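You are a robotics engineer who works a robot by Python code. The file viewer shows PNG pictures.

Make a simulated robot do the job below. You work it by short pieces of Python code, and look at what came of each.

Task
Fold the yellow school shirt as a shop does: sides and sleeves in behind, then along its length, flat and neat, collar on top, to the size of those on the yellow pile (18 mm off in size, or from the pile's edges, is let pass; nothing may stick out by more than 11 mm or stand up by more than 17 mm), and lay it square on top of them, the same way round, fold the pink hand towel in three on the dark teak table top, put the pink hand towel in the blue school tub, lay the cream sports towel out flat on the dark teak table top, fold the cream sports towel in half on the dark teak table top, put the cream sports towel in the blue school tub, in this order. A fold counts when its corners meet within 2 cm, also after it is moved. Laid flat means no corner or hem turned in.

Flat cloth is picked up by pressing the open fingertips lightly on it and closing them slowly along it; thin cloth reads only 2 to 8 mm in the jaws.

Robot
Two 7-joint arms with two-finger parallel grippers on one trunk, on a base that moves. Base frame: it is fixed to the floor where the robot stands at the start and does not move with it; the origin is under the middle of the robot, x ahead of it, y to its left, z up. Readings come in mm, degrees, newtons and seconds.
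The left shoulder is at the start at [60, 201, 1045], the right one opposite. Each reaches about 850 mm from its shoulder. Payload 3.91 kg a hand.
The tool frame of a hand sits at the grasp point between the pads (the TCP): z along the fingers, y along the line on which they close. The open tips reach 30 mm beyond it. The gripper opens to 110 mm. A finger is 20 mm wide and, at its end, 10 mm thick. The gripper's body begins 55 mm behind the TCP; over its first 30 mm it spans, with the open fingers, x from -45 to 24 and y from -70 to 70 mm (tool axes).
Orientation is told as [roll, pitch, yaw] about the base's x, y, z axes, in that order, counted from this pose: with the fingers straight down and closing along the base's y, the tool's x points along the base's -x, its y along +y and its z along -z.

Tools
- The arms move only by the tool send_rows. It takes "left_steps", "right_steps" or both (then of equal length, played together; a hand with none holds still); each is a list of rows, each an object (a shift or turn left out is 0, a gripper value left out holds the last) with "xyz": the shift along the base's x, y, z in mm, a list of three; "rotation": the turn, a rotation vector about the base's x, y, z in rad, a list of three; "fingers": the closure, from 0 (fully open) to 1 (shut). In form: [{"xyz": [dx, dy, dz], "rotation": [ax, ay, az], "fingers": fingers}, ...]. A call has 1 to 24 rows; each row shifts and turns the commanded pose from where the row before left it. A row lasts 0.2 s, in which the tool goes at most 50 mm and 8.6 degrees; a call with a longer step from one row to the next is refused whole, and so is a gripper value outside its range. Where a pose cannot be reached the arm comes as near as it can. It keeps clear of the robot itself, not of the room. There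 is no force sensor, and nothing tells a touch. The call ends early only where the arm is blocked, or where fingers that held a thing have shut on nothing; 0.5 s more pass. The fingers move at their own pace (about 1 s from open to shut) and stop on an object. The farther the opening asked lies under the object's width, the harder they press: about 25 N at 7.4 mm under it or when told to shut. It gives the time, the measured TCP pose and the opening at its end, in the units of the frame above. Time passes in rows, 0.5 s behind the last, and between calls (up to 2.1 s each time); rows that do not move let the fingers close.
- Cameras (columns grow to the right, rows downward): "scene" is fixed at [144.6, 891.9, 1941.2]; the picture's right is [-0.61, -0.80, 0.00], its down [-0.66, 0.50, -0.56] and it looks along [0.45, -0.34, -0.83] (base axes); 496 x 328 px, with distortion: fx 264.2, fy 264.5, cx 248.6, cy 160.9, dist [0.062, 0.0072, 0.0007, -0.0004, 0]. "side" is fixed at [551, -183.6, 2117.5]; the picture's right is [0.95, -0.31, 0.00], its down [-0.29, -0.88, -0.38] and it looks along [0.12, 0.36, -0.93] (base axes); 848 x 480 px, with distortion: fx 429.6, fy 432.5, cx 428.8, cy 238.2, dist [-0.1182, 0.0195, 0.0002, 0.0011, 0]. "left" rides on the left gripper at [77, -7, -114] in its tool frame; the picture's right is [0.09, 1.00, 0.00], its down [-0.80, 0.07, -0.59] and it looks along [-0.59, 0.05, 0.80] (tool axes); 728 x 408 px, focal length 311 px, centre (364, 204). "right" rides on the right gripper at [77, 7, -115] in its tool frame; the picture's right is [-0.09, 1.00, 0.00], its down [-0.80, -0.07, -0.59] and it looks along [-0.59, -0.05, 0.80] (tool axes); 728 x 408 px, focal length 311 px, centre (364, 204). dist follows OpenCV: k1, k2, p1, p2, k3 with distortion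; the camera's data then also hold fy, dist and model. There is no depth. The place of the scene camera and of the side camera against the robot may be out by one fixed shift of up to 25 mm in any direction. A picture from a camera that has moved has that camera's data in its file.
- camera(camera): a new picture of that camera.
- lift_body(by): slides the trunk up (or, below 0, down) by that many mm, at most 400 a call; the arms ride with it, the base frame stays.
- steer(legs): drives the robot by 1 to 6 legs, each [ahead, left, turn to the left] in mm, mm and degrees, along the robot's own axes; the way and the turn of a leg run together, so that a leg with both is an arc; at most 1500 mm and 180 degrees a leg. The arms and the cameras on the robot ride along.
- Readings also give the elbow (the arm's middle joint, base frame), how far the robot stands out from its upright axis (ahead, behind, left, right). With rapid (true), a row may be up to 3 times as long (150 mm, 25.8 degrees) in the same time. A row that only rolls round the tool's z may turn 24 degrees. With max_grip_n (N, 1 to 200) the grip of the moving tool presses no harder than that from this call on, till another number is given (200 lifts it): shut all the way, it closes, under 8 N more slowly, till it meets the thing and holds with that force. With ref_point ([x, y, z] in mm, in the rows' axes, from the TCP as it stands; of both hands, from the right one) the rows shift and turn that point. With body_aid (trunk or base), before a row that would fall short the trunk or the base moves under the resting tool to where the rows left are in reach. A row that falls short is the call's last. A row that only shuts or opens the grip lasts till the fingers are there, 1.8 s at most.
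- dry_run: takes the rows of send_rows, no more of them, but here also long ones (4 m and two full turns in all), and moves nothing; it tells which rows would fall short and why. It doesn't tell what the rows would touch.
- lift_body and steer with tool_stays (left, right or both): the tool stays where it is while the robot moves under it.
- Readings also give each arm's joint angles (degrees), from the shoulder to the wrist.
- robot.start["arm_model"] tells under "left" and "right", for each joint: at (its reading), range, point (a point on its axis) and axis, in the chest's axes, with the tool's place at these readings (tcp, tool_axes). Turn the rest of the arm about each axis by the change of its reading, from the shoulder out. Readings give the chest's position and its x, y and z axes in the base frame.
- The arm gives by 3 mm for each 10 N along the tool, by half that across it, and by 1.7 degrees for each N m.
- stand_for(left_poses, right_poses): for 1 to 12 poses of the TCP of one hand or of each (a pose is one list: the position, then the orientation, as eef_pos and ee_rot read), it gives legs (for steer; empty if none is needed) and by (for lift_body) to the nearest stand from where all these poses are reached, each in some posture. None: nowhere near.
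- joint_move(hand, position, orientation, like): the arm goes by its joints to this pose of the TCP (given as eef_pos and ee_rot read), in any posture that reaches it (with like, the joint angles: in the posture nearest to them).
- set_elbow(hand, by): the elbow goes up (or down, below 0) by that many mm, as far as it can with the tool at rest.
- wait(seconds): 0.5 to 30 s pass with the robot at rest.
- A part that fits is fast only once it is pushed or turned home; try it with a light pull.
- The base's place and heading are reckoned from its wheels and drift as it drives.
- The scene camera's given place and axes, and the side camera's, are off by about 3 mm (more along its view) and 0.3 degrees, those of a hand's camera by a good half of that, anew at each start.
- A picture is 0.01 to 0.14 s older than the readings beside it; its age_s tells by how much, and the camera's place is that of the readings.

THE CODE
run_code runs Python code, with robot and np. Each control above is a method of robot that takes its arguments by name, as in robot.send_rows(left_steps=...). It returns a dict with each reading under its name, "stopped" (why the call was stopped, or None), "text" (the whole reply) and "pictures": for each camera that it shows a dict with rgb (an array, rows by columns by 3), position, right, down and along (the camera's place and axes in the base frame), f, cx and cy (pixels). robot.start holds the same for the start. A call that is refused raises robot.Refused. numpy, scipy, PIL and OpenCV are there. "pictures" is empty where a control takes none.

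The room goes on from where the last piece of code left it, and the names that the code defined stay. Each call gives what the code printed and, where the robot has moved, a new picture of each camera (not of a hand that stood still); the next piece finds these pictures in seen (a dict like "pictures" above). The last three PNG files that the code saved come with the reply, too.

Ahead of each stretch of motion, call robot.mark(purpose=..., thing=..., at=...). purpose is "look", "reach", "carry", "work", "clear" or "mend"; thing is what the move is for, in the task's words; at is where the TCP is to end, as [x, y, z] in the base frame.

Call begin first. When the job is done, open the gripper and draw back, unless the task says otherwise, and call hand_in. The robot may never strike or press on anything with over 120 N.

Request:
begin()

```text
The code runs in /workdir/runs/start0.
time: 0.0
left_eef_pos: [271.3, 353.6, 1163.7]
left_ee_rot: [-0.1, 0.1, 0.0]
left_grip_width: 110.0
left_joint angles: [43.0, -19.0, 23.1, 100.8, -11.4, 89.7, -21.2]
left_elbow: [-21.0, 240.0, 1371.0]
right_eef_pos: [376.6, 15.2, 1099.9]
right_ee_rot: [-0.2, 0.0, 0.0]
right_grip_width: 110.0
right_joint angles: [-45.8, 26.1, -4.1, 89.3, -13.4, 78.7, 46.1]
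right_elbow: [164.0, -206.0, 1367.0]
trunk travel left (down, up): [-489.0, 101.0]
robot x, y, heading: [0.5, 0.7, 0.2]
stands out: [430.0, 290.0, 420.0, 300.0]
chest position: [1.0, 0.7, 1045.2]
chest axes: [[1.0, 0.0, -0.001], [0.0, 1.0, -0.0007], [0.001, 0.0007, 1.0]]
at 0 s; pictures: scene, right, left, side
```

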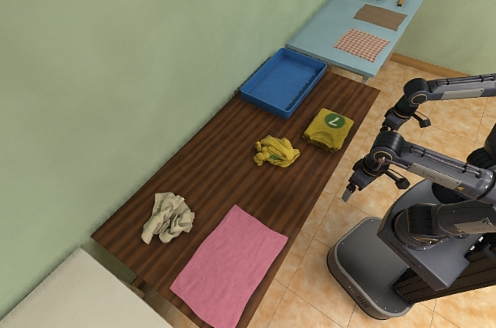

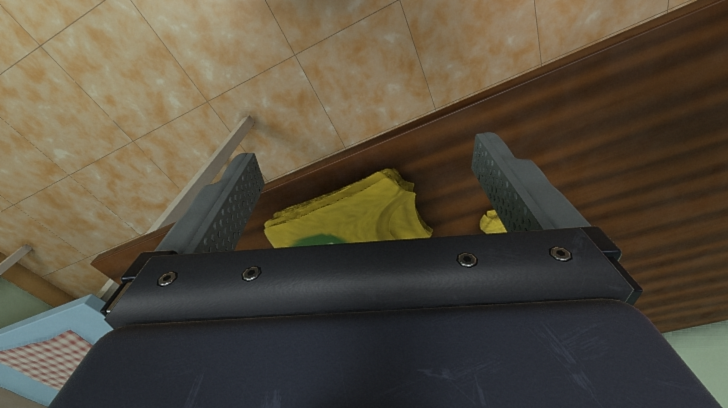

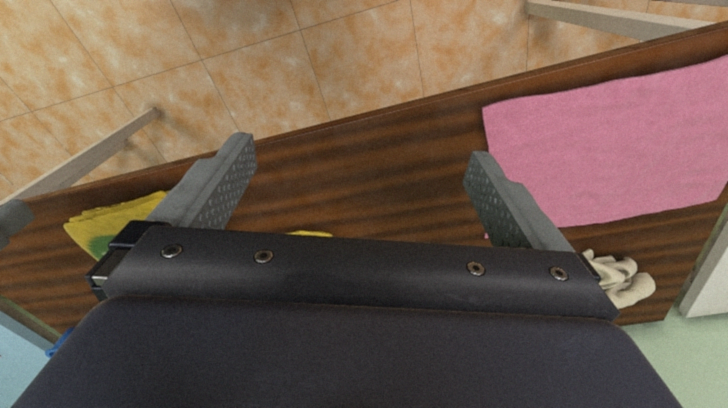

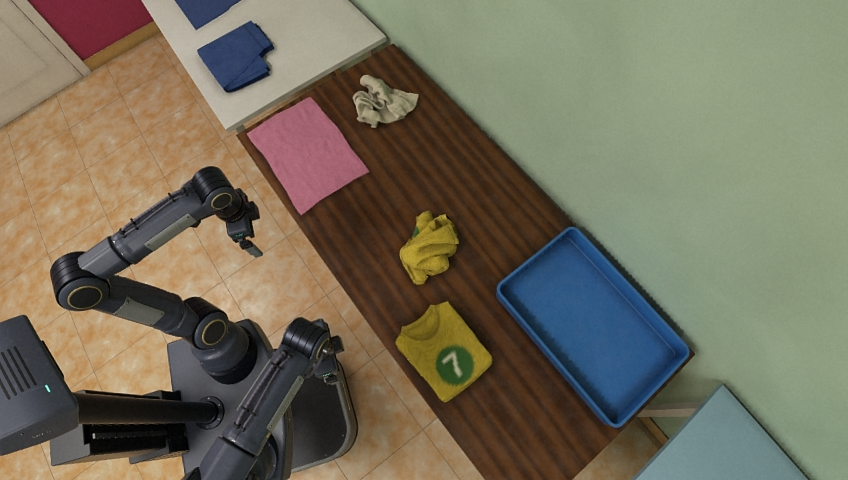

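```python
import numpy as np, cv2, json
from PIL import Image
st=robot.start
print(st.keys())
for k,v in st.items():
    if k not in('pictures','text'): print(k, v)
for c,p in st['pictures'].items():
    print(c,{k:(v if k!='rgb' else v.shape) for k,v in p.items()})
im=st['pictures']['side']['rgb']
Image.fromarray(im[30:480,200:720]).resize((520*3,450*3),Image.LANCZOS).save('a.png')
im=st['pictures']['scene']['rgb']
Image.fromarray(im[20:328,70:420]).resize((350*4,308*4),Image.LANCZOS).save('b.png')
```

```text
dict_keys(['stopped', 'text', 'time', 'left_eef_pos', 'left_ee_rot', 'left_grip_width', 'left_joint angles', 'left_elbow', 'right_eef_pos', 'right_ee_rot', 'right_grip_width', 'right_joint angles', 'right_elbow', 'trunk travel left (down, up)', 'robot x, y, heading', 'stands out', 'chest position', 'chest axes', 'pictures', 'arm_model'])
stopped None
time 0.0
left_eef_pos [271.3, 353.6, 1163.7]
left_ee_rot [-0.1, 0.1, 0.0]
left_grip_width 110.0
left_joint angles [43.0, -19.0, 23.1, 100.8, -11.4, 89.7, -21.2]
left_elbow [-21.0, 240.0, 1371.0]
right_eef_pos [376.6, 15.2, 1099.9]
right_ee_rot [-0.2, 0.0, 0.0]
right_grip_width 110.0
right_joint angles [-45.8, 26.1, -4.1, 89.3, -13.4, 78.7, 46.1]
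right_elbow [164.0, -206.0, 1367.0]
trunk travel left (down, up) [-489.0, 101.0]
robot x, y, heading [0.5, 0.7, 0.2]
stands out [430.0, 290.0, 420.0, 300.0]
chest position [1.0, 0.7, 1045.2]
chest axes [[1.0, 0.0, -0.001], [0.0, 1.0, -0.0007], [0.001, 0.0007, 1.0]]
arm_model {'left': {'at': [42.95, -19.05, 23.14, 100.78, -11.35, 89.68, -21.17], 'range': [[-129.0, 129.0], [-84.0, 118.0], [-147.0, 147.0], [2.0, 152.0], [-164.0, 164.0], [-115.0, 115.0], [-172.0, 172.0]], 'point': [[59.1, 145.6, -150.8], [59.0, 200.7, 0.4], [34.7, 212.3, 98.2], [-22.1, 239.4, 326.3], [71.0, 275.5, 325.8], [268.9, 352.0, 324.7], [269.0, 352.0, 254.7]], 'axis': [[-0.0009, 0.3423, 0.9396], [-0.6812, 0.6877, -0.2512], [0.2398, -0.1146, -0.964], [-0.3545, 0.9141, -0.1968], [-0.9327, -0.3607, 0.0049], [-0.3607, 0.9327, 0.0], [-0.0006, -0.0002, 1.0]], 'slides': [False, False, False, False, False, False, False], 'tcp': [269.0, 352.0, 119.7], 'tool_axes': [[-1.0, 0.0004, -0.0006], [0.0004, 1.0, 0.0002], [0.0006, 0.0002, -1.0]]}, 'right': {'at': [-45.79, 26.06, -4.08, 89.34, -13.36, 78.7, 46.11], 'range': [[-129.0, 129.0], [-84.0, 118.0], [-147.0, 147.0], [2.0, 152.0], [-164.0, 164.0], [-115.0, 115.0], [-172.0, 172.0]], 'point': [[59.1, -146.8, -151.0], [59.0, -202.1, 0.1], [90.0, -203.4, 96.7], [162.2, -206.4, 322.0], [230.1, -135.8, 302.4], [374.2, 14.1, 260.7], [374.3, 14.0, 190.7]], 'axis': [[0.0009, 0.3435, -0.9392], [-0.717, 0.6549, 0.2388], [0.3054, -0.0128, 0.9521], [-0.6706, 0.707, 0.2246], [0.6795, 0.7069, -0.1964], [-0.7213, 0.6927, -0.0021], [0.0012, -0.0017, -1.0]], 'slides': [False, False, False, False, False, False, False], 'tcp': [374.5, 13.8, 55.7], 'tool_axes': [[-1.0, -0.0008, -0.0012], [-0.0008, 1.0, -0.0017], [0.0012, -0.0017, -1.0]]}}
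scene {'position': array([ 144.6,  891.9, 1941.2]), 'right': array([-0.6057, -0.7957,  0.    ]), 'down': array([-0.6573,  0.5004, -0.5635]), 'along': array([ 0.4484, -0.3413, -0.8261]), 'f': 264.2, 'cx': 248.6, 'cy': 160.9, 'fy': 264.5, 'dist': array([ 0.062 ,  0.0072,  0.0007, -0.0004,  0.    ]), 'model': 'radial', 'age_s': 0.08, 'rgb': (328, 496, 3)}
right {'position': array([ 299.8,   21.9, 1213.8]), 'right': array([ 0.0864,  0.9963, -0.0036]), 'down': array([ 0.8026, -0.0675,  0.5927]), 'along': array([ 0.5902, -0.0541, -0.8054]), 'f': 310.8, 'cx': 364.0, 'cy': 204.0, 'age_s': 0.028, 'rgb': (408, 728, 3)}
left {'position': array([ 194.6,  346.2, 1277.8]), 'right': array([-0.0883,  0.9961, -0.0012]), 'down': array([0.8028, 0.0719, 0.5919]), 'along': array([ 0.5897,  0.0513, -0.8061]), 'f': 310.8, 'cx': 364.0, 'cy': 204.0, 'age_s': 0.053, 'rgb': (408, 728, 3)}
side {'position': array([ 551. , -183.6, 2117.5]), 'right': array([ 0.9493, -0.3143,  0.    ]), 'down': array([-0.2912, -0.8795, -0.3764]), 'along': array([ 0.1183,  0.3573, -0.9265]), 'f': 429.6, 'cx': 428.8, 'cy': 238.2, 'fy': 432.5, 'dist': array([-0.1182,  0.0195,  0.0002,  0.0011,  0.    ]), 'model': 'radial', 'age_s': 0.076, 'rgb': (480, 848, 3)}
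at 0 s; pictures: a.png, b.png
```

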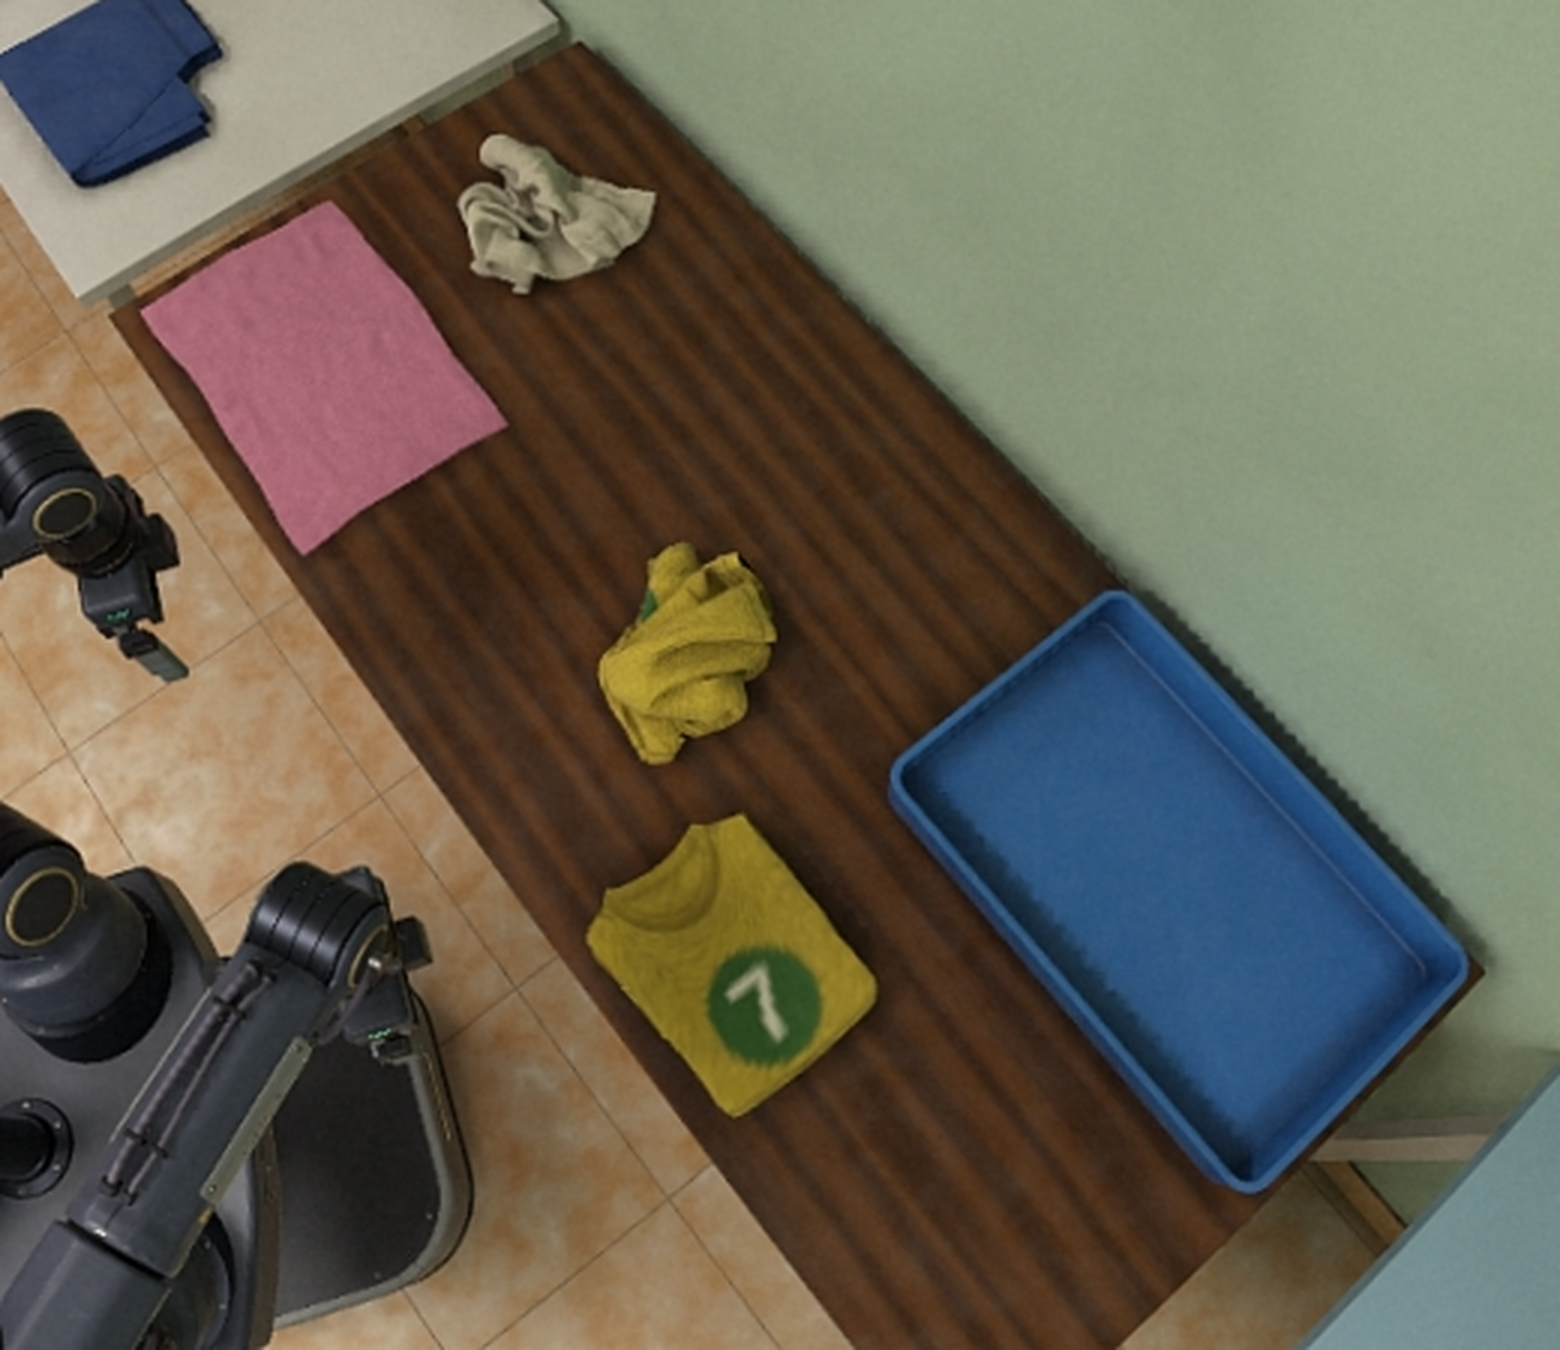

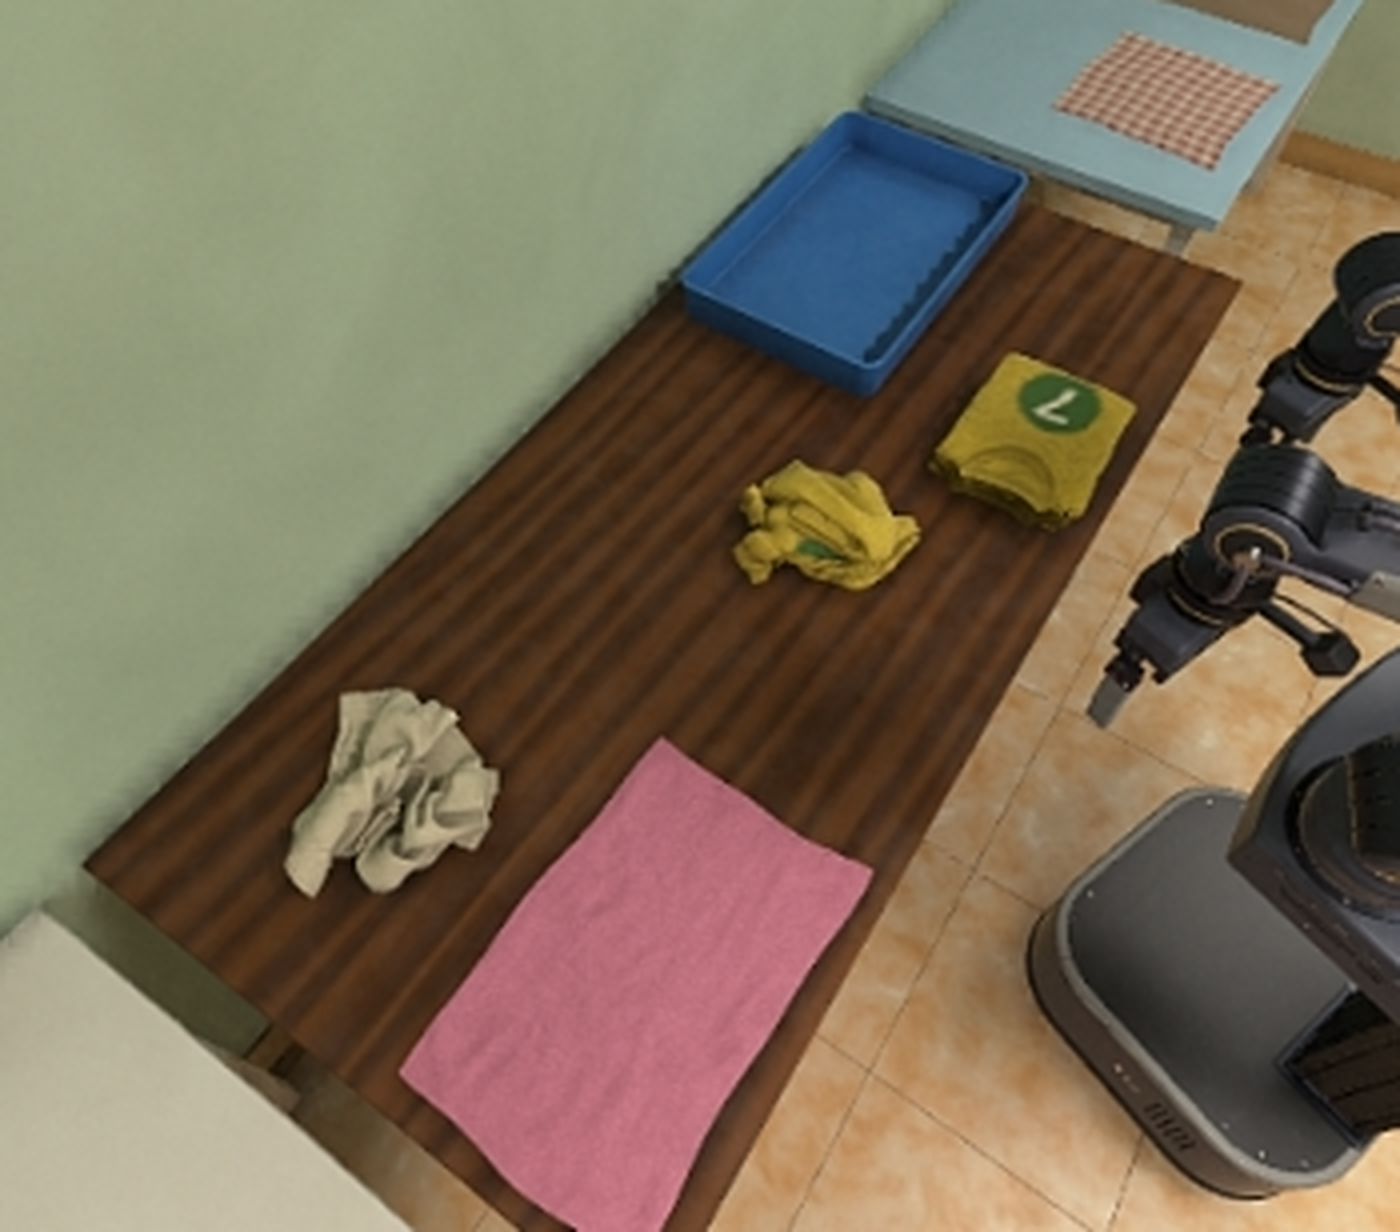

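```python
import numpy as np, cv2
from PIL import Image, ImageDraw
from scipy.spatial.transform import Rotation as Rot
SHIFT={'scene':np.zeros(3),'side':np.zeros(3)}
def Kd(p):
    K=np.array([[p['f'],0,p['cx']],[0,p.get('fy',p['f']),p['cy']],[0,0,1.]])
    return K,np.array(p.get('dist',np.zeros(5)),float)
def cname(p):
    s=p['rgb'].shape
    return 'scene' if s[0]==328 else ('side' if s[0]==480 else 'hand')
def cpos(p): return np.array(p['position'],float)+SHIFT.get(cname(p),0)
def Rm(p):
    R=np.array([p['right'],p['down'],p['along']],float)
    u,_,vt=np.linalg.svd(R); return u@vt
def ray(p,uv):
    K,d=Kd(p)
    n=cv2.undistortPointsIter(np.array(uv,float).reshape(-1,1,2),K,d,None,None,(3,50,1e-9)).reshape(-1,2)
    v=np.c_[n,np.ones(len(n))]@Rm(p)
    return v/np.linalg.norm(v,axis=1)[:,None]
def onz(p,uv,z):
    v=ray(p,uv); c=cpos(p)
    P=c+v*((z-c[2])/v[:,2])[:,None]
    return P[0] if np.ndim(uv)==1 else P
def proj(p,P):
    K,d=Kd(p); P=np.array(P,float); Q=(P.reshape(-1,3)-cpos(p))@Rm(p).T
    x=Q[:,0]/Q[:,2]; y=Q[:,1]/Q[:,2]; r2=x*x+y*y
    rad=1+d[0]*r2+d[1]*r2*r2+d[4]*r2**3
    xd=x*rad+2*d[2]*x*y+d[3]*(r2+2*x*x); yd=y*rad+d[2]*(r2+2*y*y)+2*d[3]*x*y
    uv=np.c_[K[0,0]*xd+K[0,2],K[1,1]*yd+K[1,2]]
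    uv[Q[:,2]<=1]=-1e4
    return uv[0] if P.ndim==1 else uv
def tri(*obs):
    A=np.zeros((3,3));b=np.zeros(3);L=[]
    for p,uv in obs:
        v=ray(p,uv)[0];c=cpos(p);M=np.eye(3)-np.outer(v,v);A+=M;b+=M@c;L.append((M,c))
    X=np.linalg.solve(A,b)
    return X.round(1),[round(float(np.linalg.norm(M@(X-c))),1) for M,c in L]
P0=st['pictures']
S=P0['side'];C=P0['scene'];L=P0['left'];R=P0['right']
sa=lambda x,y:(200+(x+.5)/3-.5,30+(y+.5)/3-.5)
cb=lambda x,y:(70+(x+.5)/4-.5,20+(y+.5)/4-.5)
print('pink a',tri((S,sa(305,555)),(C,cb(873,872))), tri((S,sa(305,555)),(L,(482,108))), tri((C,cb(873,872)),(L,(482,108))))
print('pink b',tri((S,sa(508,425)),(C,cb(661,737))))
print('pink c',tri((S,sa(331,200)),(C,cb(400,1073))))
print('table far left',tri((S,sa(581,42)),(C,cb(82,864))))
print('table near right',tri((R,(90,263)),(C,cb(1243,283))))
print('pile',tri((S,sa(735,1116)),(C,cb(1136,405))),tri((S,sa(877,990)),(C,cb(1012,353))))
print('tub',tri((S,sa(893,775)),(C,cb(868,368))),tri((S,sa(1117,592)),(C,cb(683,280))),tri((S,sa(1468,968)),(C,cb(850,112))),tri((S,sa(1247,1192)),(C,cb(1027,178))))
```

```text
pink a (array([336. , 534.1, 818.7]), [1.3, 1.3]) (array([335.8, 532.3, 823.2]), [1.1, 1.1]) (array([337.2, 534.8, 819.7]), [0.1, 0.1])
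pink b (array([599. , 623.2, 818.2]), [2.4, 2.4])
pink c (array([ 467.6, 1021.3,  819.5]), [2.7, 2.7])
table far left (array([ 852.9, 1188.3,  814.7]), [4.8, 4.8])
table near right (array([ 674.8, -513.8,  828.6]), [4.7, 4.7])
pile (array([ 598.5, -175.6,  855. ]), [2.0, 2.0]) (array([ 765.8, -109.8,  861.7]), [0.0, 0.0])
tub (array([856.7,  80.6, 874.6]), [2.6, 2.6]) (array([1151.8,  185.7,  884.4]), [0.4, 0.4]) (array([1322.3, -289.2,  878.8]), [0.8, 0.8]) (array([1018.6, -395.6,  877.4]), [2.4, 2.4])
at 0 s; pictures: none, as the robot has not moved
```

```python
ZT=817.
e1=onz(S,sa(108,315),ZT); e2=onz(S,sa(850,1349),ZT); print(e1,e2,np.degrees(np.arctan2(*(e1-e2)[[1,0]])))
e3=onz(S,sa(581,42),ZT); e4=onz(S,sa(1484,971),ZT); print(e3,e4,np.degrees(np.arctan2(*(e3-e4)[[1,0]])))
e5=onz(C,cb(1243,283),ZT); e6=onz(C,cb(708,1231),ZT); print(e5,e6,np.degrees(np.arctan2(*(e6-e5)[[1,0]])))
TH=np.radians(18.8)
U=np.array([np.cos(TH),np.sin(TH),0]);V=np.array([-np.sin(TH),np.cos(TH),0]);Z=np.array([0,0,1.])
def W(u,v,z): return u*U+v*V+z*Z
def T(P): P=np.array(P,float); return np.stack([P@U,P@V,P@Z],-1)
for e in (e1,e2,e3,e4,e5,e6): print(T(e).round())
def ortho(p,u0,u1,v0,v1,z=None,s=1.,grid=50,pts=None,gain=1.0):
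    # picture: up = +u (away from robot), left = +v
    z=ZT if z is None else z
    us=np.arange(u1,u0,-1/s);vs=np.arange(v1,v0,-1/s)
    VV,UU=np.meshgrid(vs,us)
    P=UU[...,None]*U+VV[...,None]*V+z*Z
    uv=proj(p,P.reshape(-1,3)).reshape(*UU.shape,2).astype(np.float32)
    im=cv2.remap(p['rgb'],uv[...,0],uv[...,1],cv2.INTER_CUBIC)
    im=np.clip(im*gain,0,255).astype(np.uint8)
    if grid:
        ov=im.copy()
        for u in range(int(np.ceil(u0/grid))*grid,int(u1)+1,grid):
            y=int(round((u1-u)*s)); cv2.line(ov,(0,y),(im.shape[1],y),(255,255,255),1)
        for v in range(int(np.ceil(v0/grid))*grid,int(v1)+1,grid):
            x=int(round((v1-v)*s)); cv2.line(ov,(x,0),(x,im.shape[0]),(255,255,255),1)
        im=cv2.addWeighted(ov,.22,im,.78,0)
        for u in range(int(np.ceil(u0/grid))*grid,int(u1)+1,grid):
            y=int(round((u1-u)*s)); cv2.putText(im,str(u),(2,y-2),0,.4,(0,255,255),1,cv2.LINE_AA)
        for v in range(int(np.ceil(v0/grid))*grid,int(v1)+1,grid):
            x=int(round((v1-v)*s)); cv2.putText(im,str(v),(x+2,12),0,.4,(0,255,255),1,cv2.LINE_AA)
    if pts is not None:
        for q in pts: cv2.circle(im,(int(round((v1-q[1])*s)),int(round((u1-q[0])*s))),4,(255,0,0),1,cv2.LINE_AA)
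    return im
def save(im,n): Image.fromarray(im).save(n)
save(ortho(S,400,1250,-800,950,s=.9,grid=100),'a.png')
save(ortho(C,400,1250,-800,950,s=.9,grid=100),'b.png')
```

```text
[159.26113219 941.73872451 817.        ] [ 634.65265688 -403.90537097  817.        ] 109.45738581097419
[ 848.26377444 1181.25642813  817.        ] [1376.96161315 -303.09191375  817.        ] 109.60497282467874
[ 681.36210991 -536.04369237  817.        ] [191.94924193 864.49991503 817.        ] 109.26170906037827
[454. 840. 817.]
[ 471. -587.  817.]
[1184.  845.  817.]
[1206. -731.  817.]
[ 472. -727.  817.]
[460. 757. 817.]
at 0 s; pictures: a.png, b.png
```

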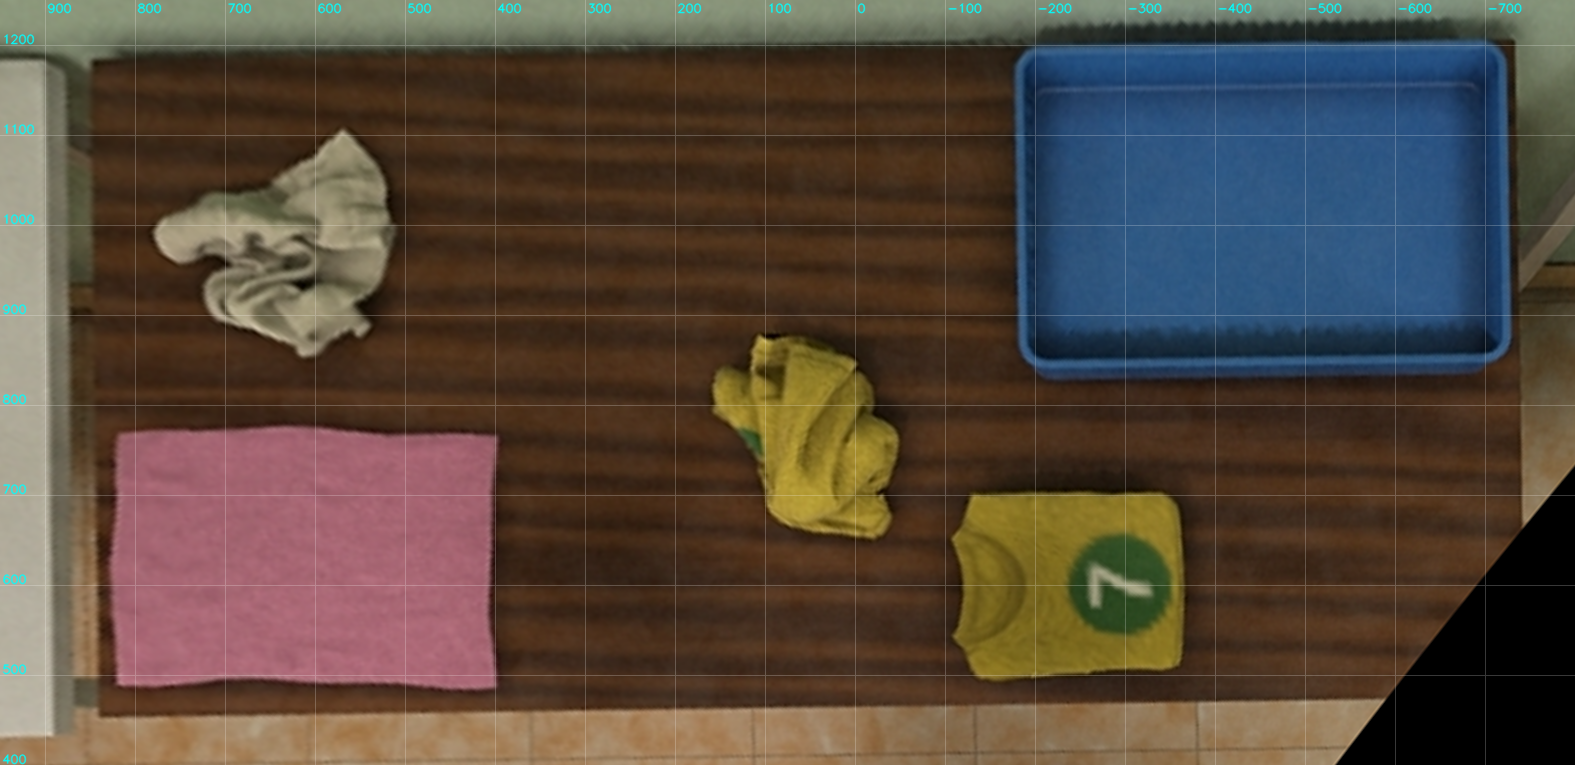

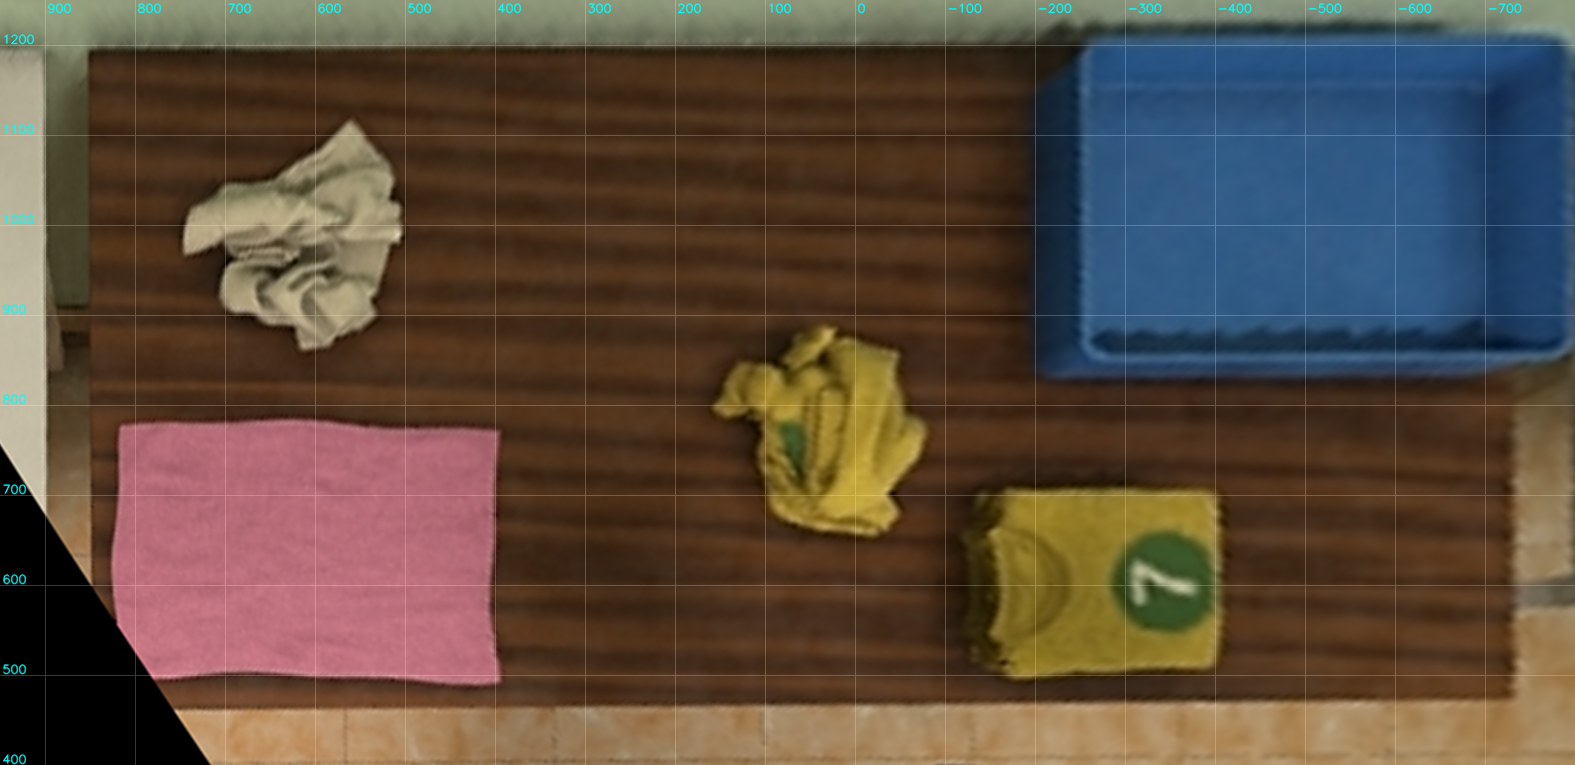

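```python
TH=np.radians(19.5)
U=np.array([np.cos(TH),np.sin(TH),0]);V=np.array([-np.sin(TH),np.cos(TH),0])
def avgpic(c,n=6):
    ps=[robot.camera(camera=c)['pictures'][c] for _ in range(n)]
    p=dict(ps[-1]); p['rgb']=np.mean([q['rgb'] for q in ps],0).round().astype(np.uint8); return p
S=avgpic('side');C=avgpic('scene'); S0=S;C0=C
a=np.hstack([ortho(S,450,750,-420,-80,z=858,s=2.3),ortho(C,450,750,-420,-80,z=858,s=2.3)]);save(a,'a.png')
a=np.hstack([ortho(S,620,920,-100,200,z=845,s=2.6,gain=1.3),ortho(C,620,920,-100,200,z=845,s=2.6,gain=1.3)]);save(a,'b.png')
R=avgpic('right');L=avgpic('left');R0=R;L0=L
save(np.vstack([ortho(R,400,800,-800,950,s=.9,grid=100),ortho(L,400,1000,-800,950,s=.9,grid=100)]),'c.png')
print(robot.camera(camera='side')['time'] if 'time' in robot.camera(camera='side') else None)
```

```text
None
at 0 s; pictures: a.png, b.png, c.png
```

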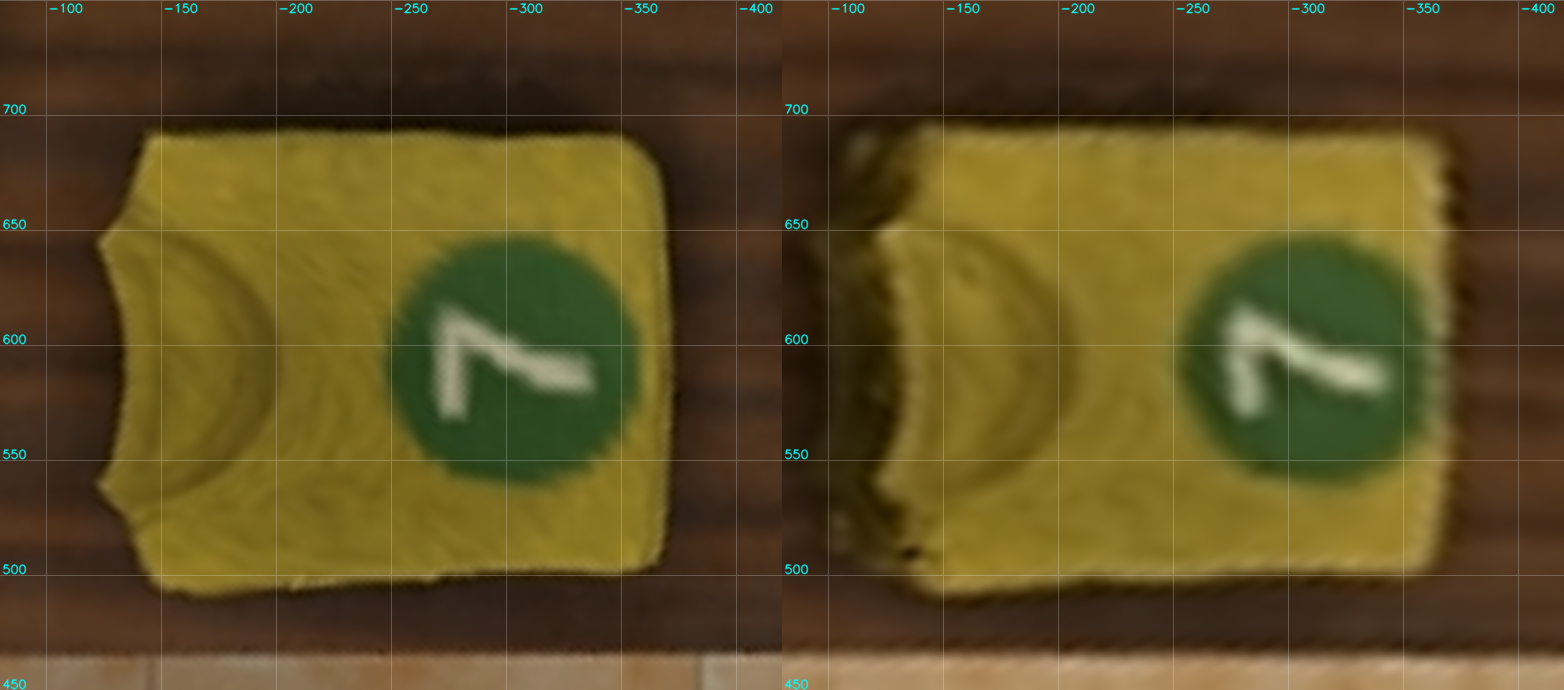

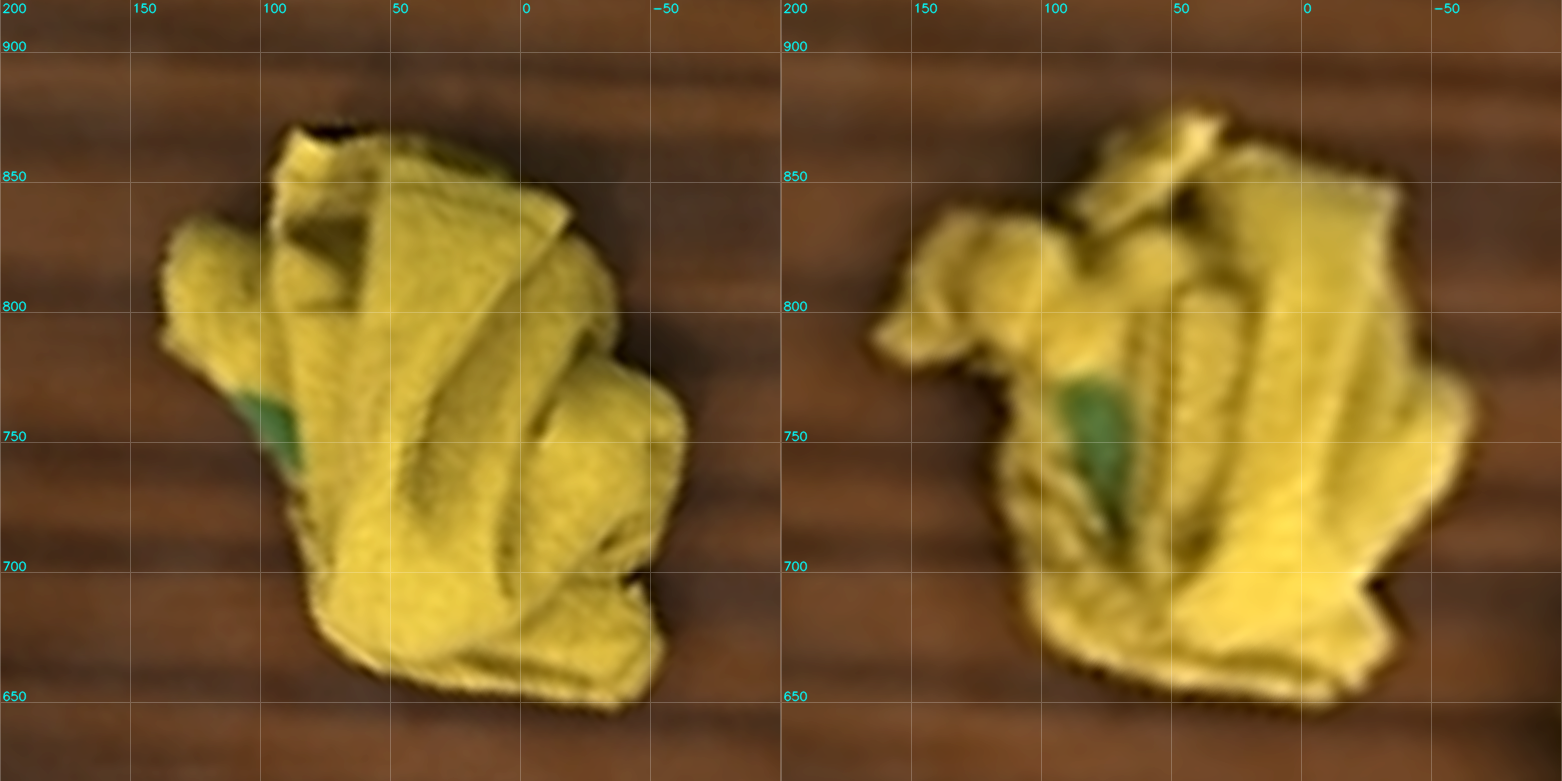

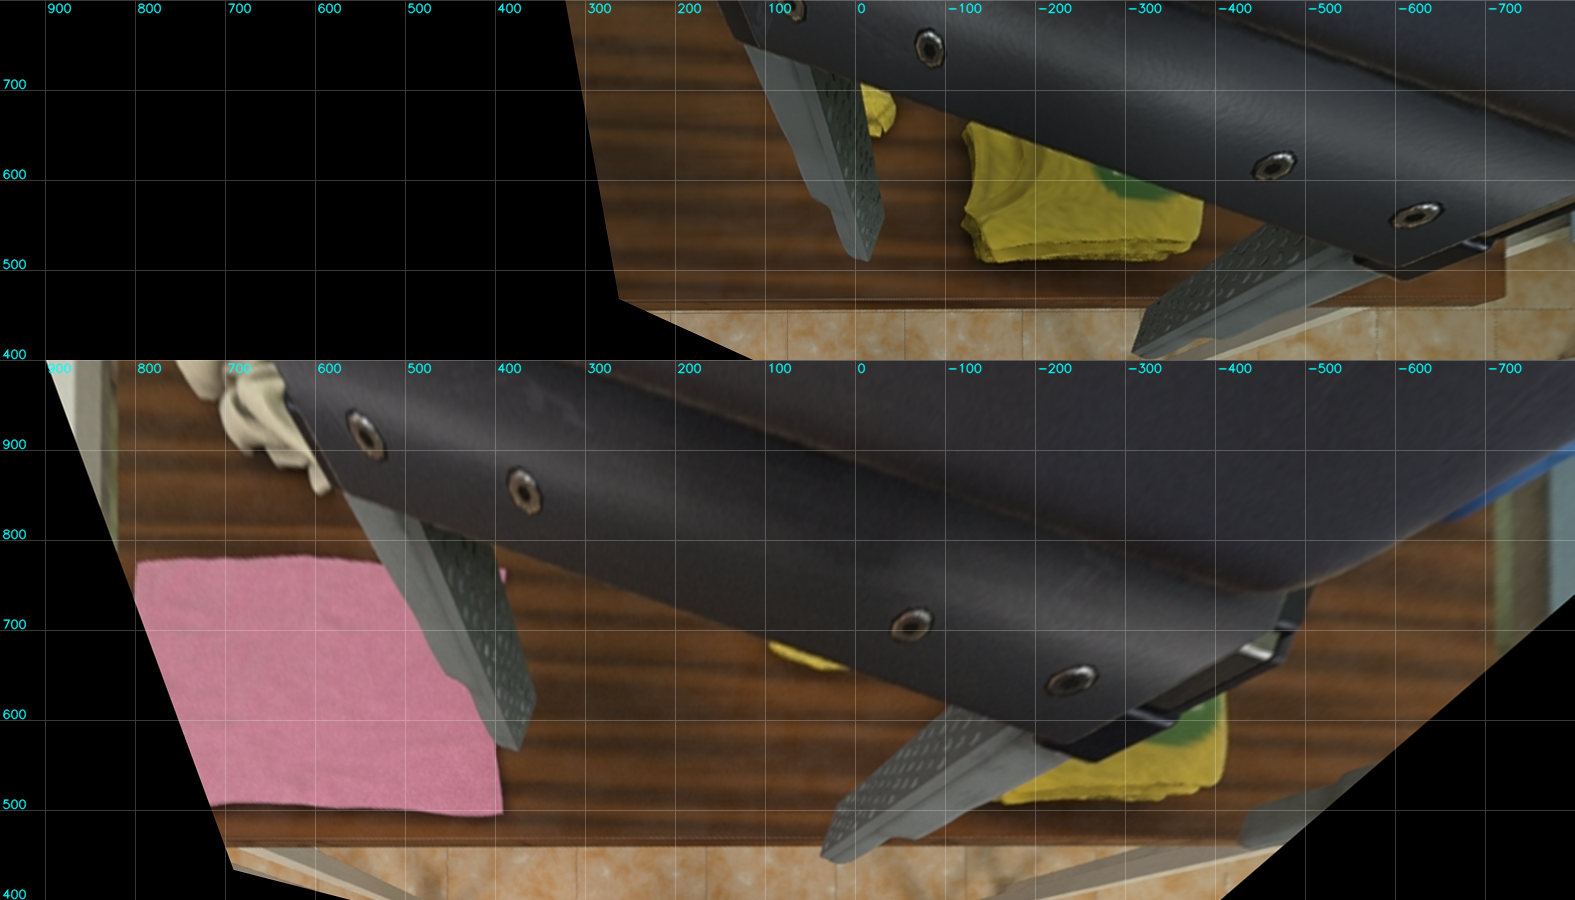

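```python
save(np.array(Image.fromarray(S['rgb'][140:480,0:420]).resize((1260,1020),Image.LANCZOS)),'a.png')
im=np.clip((C['rgb']/255.)**.7*255,0,255).astype(np.uint8)
save(np.array(Image.fromarray(im[60:328,300:496]).resize((196*5,268*5),Image.LANCZOS)),'b.png')
for u in (700,800,900,1000,1100):
    q=W(u,150,847); 
    print(u,robot.stand_for(left_poses=[list(W(u,300,847))+[0,0,19.5]],right_poses=[list(W(u,0,847))+[0,0,19.5]]))
```

```text
700 {'stopped': None, 'text': 'legs: [[150.0, 75.0, 0.0], [0.0, 0.0, 15.0]]\nby: 0.0', 'legs': [[150.0, 75.0, 0.0], [0.0, 0.0, 15.0]], 'by': 0.0, 'pictures': {}}
800 {'stopped': None, 'text': 'legs: [[300.0, 150.0, 0.0]]\nby: 100.0', 'legs': [[300.0, 150.0, 0.0]], 'by': 100.0, 'pictures': {}}
900 {'stopped': None, 'text': 'legs: [[375.0, 225.0, 0.0]]\nby: 100.0', 'legs': [[375.0, 225.0, 0.0]], 'by': 100.0, 'pictures': {}}
1000 {'stopped': None, 'text': 'legs: [[450.0, 300.0, 0.0]]\nby: 100.0', 'legs': [[450.0, 300.0, 0.0]], 'by': 100.0, 'pictures': {}}
1100 {'stopped': None, 'text': 'legs: [[450.0, 375.0, 0.0], [0.0, 0.0, 15.0]]\nby: 100.0', 'legs': [[450.0, 375.0, 0.0], [0.0, 0.0, 15.0]], 'by': 100.0, 'pictures': {}}
at 0 s; pictures: scene, side, a.png, b.png
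```

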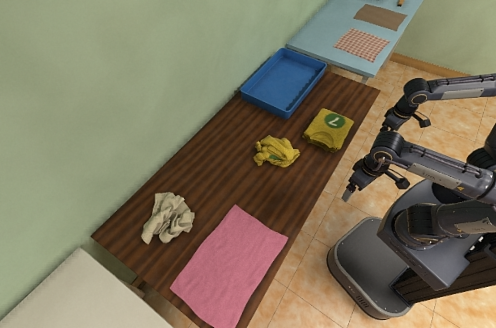

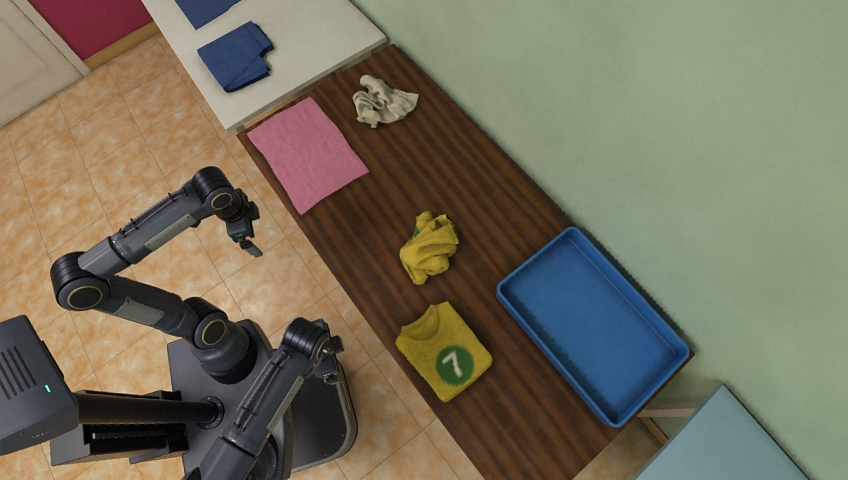

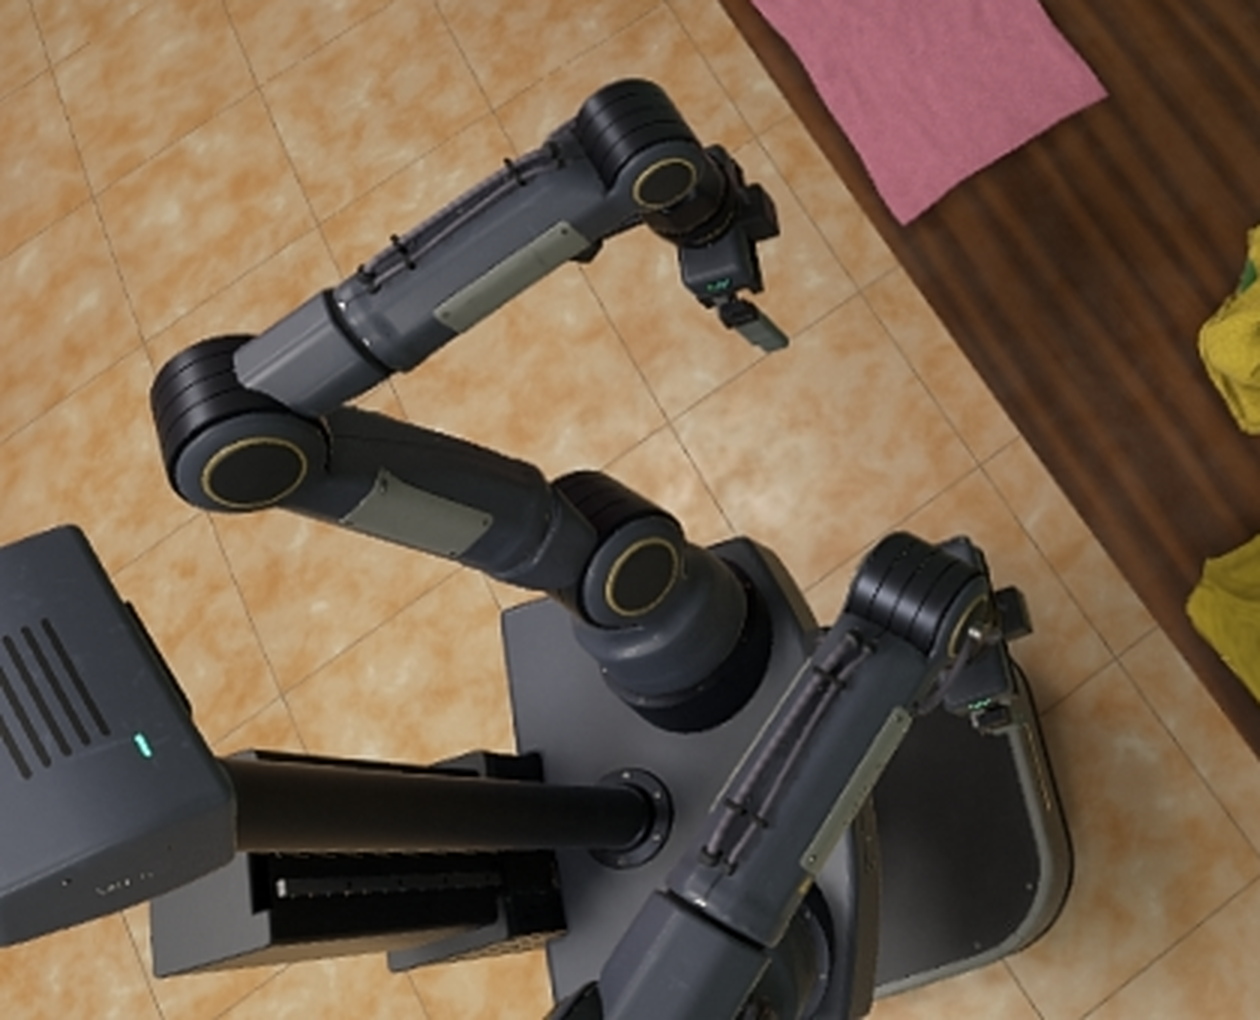

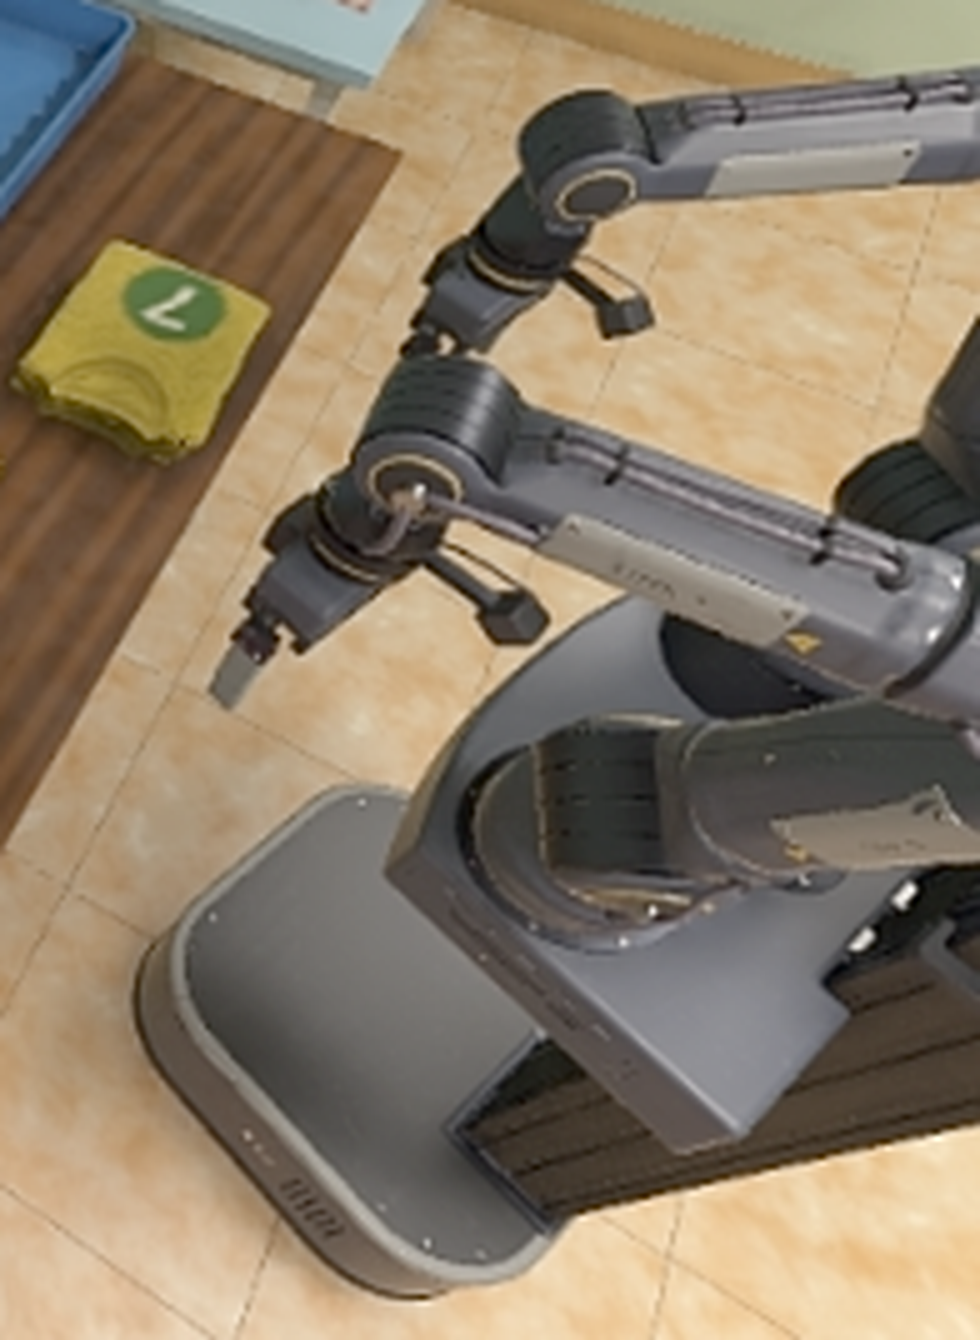

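```python
sa2=lambda x,y:((x+.5)/3-.5,140+(y+.5)/3-.5)
cb2=lambda x,y:(300+(x+.5)/5-.5,60+(y+.5)/5-.5)
print('chest front-left',tri((S,sa2(745,538)),(C,cb2(410,852))),tri((S,sa2(745,538)),(C,cb2(387,872))))
print('chest rear-left',tri((S,sa2(503,608)),(C,cb2(740,1138))))
for z in (780,800,820,840,860,880,900): print(z,onz(C,cb2(678,1152),z).round(),onz(C,cb2(740,1138),z).round(),onz(C,cb2(387,872),z).round(),onz(S,sa2(878,860),z).round())
print('base screw',tri((S,sa2(1029,886)),(C,cb2(361,802))))
for z in (200,250,300): print(z,onz(C,cb2(450,1130),z).round(),onz(C,cb2(545,1035),z).round(),onz(C,cb2(555,1225),z).round())
```

```text
chest front-left (array([120.3, 222.2, 871.6]), [3.7, 3.7]) (array([115.8, 232.3, 844.6]), [8.6, 8.6])
chest rear-left (array([-134.2,  222.1,  882.9]), [0.7, 0.7])
780 [-141.  203.  780.] [-162.  157.  780.] [123. 198. 780.] [ 153. -105.  780.]
800 [-136.  215.  800.] [-157.  169.  800.] [123. 210. 800.] [ 159. -106.  800.]
820 [-131.  227.  820.] [-151.  182.  820.] [123. 222. 820.] [ 165. -107.  820.]
840 [-126.  239.  840.] [-146.  195.  840.] [124. 234. 840.] [ 171. -109.  840.]
860 [-121.  251.  860.] [-141.  207.  860.] [124. 245. 860.] [ 177. -110.  860.]
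880 [-116.  263.  880.] [-136.  220.  880.] [124. 257. 880.] [ 183. -111.  880.]
900 [-111.  275.  900.] [-130.  233.  900.] [125. 269. 900.] [ 189. -112.  900.]
base screw (array([ 189.8, -166.6,  256.5]), [1.2, 1.2])
200 [-121.   49.  200.] [-124. -133.  200.] [-246.   38.  200.]
250 [-114.   73.  250.] [-117. -104.  250.] [-235.   63.  250.]
300 [-106.   97.  300.] [-109.  -74.  300.] [-223.   87.  300.]
at 0 s; pictures: none, as the robot has not moved
```

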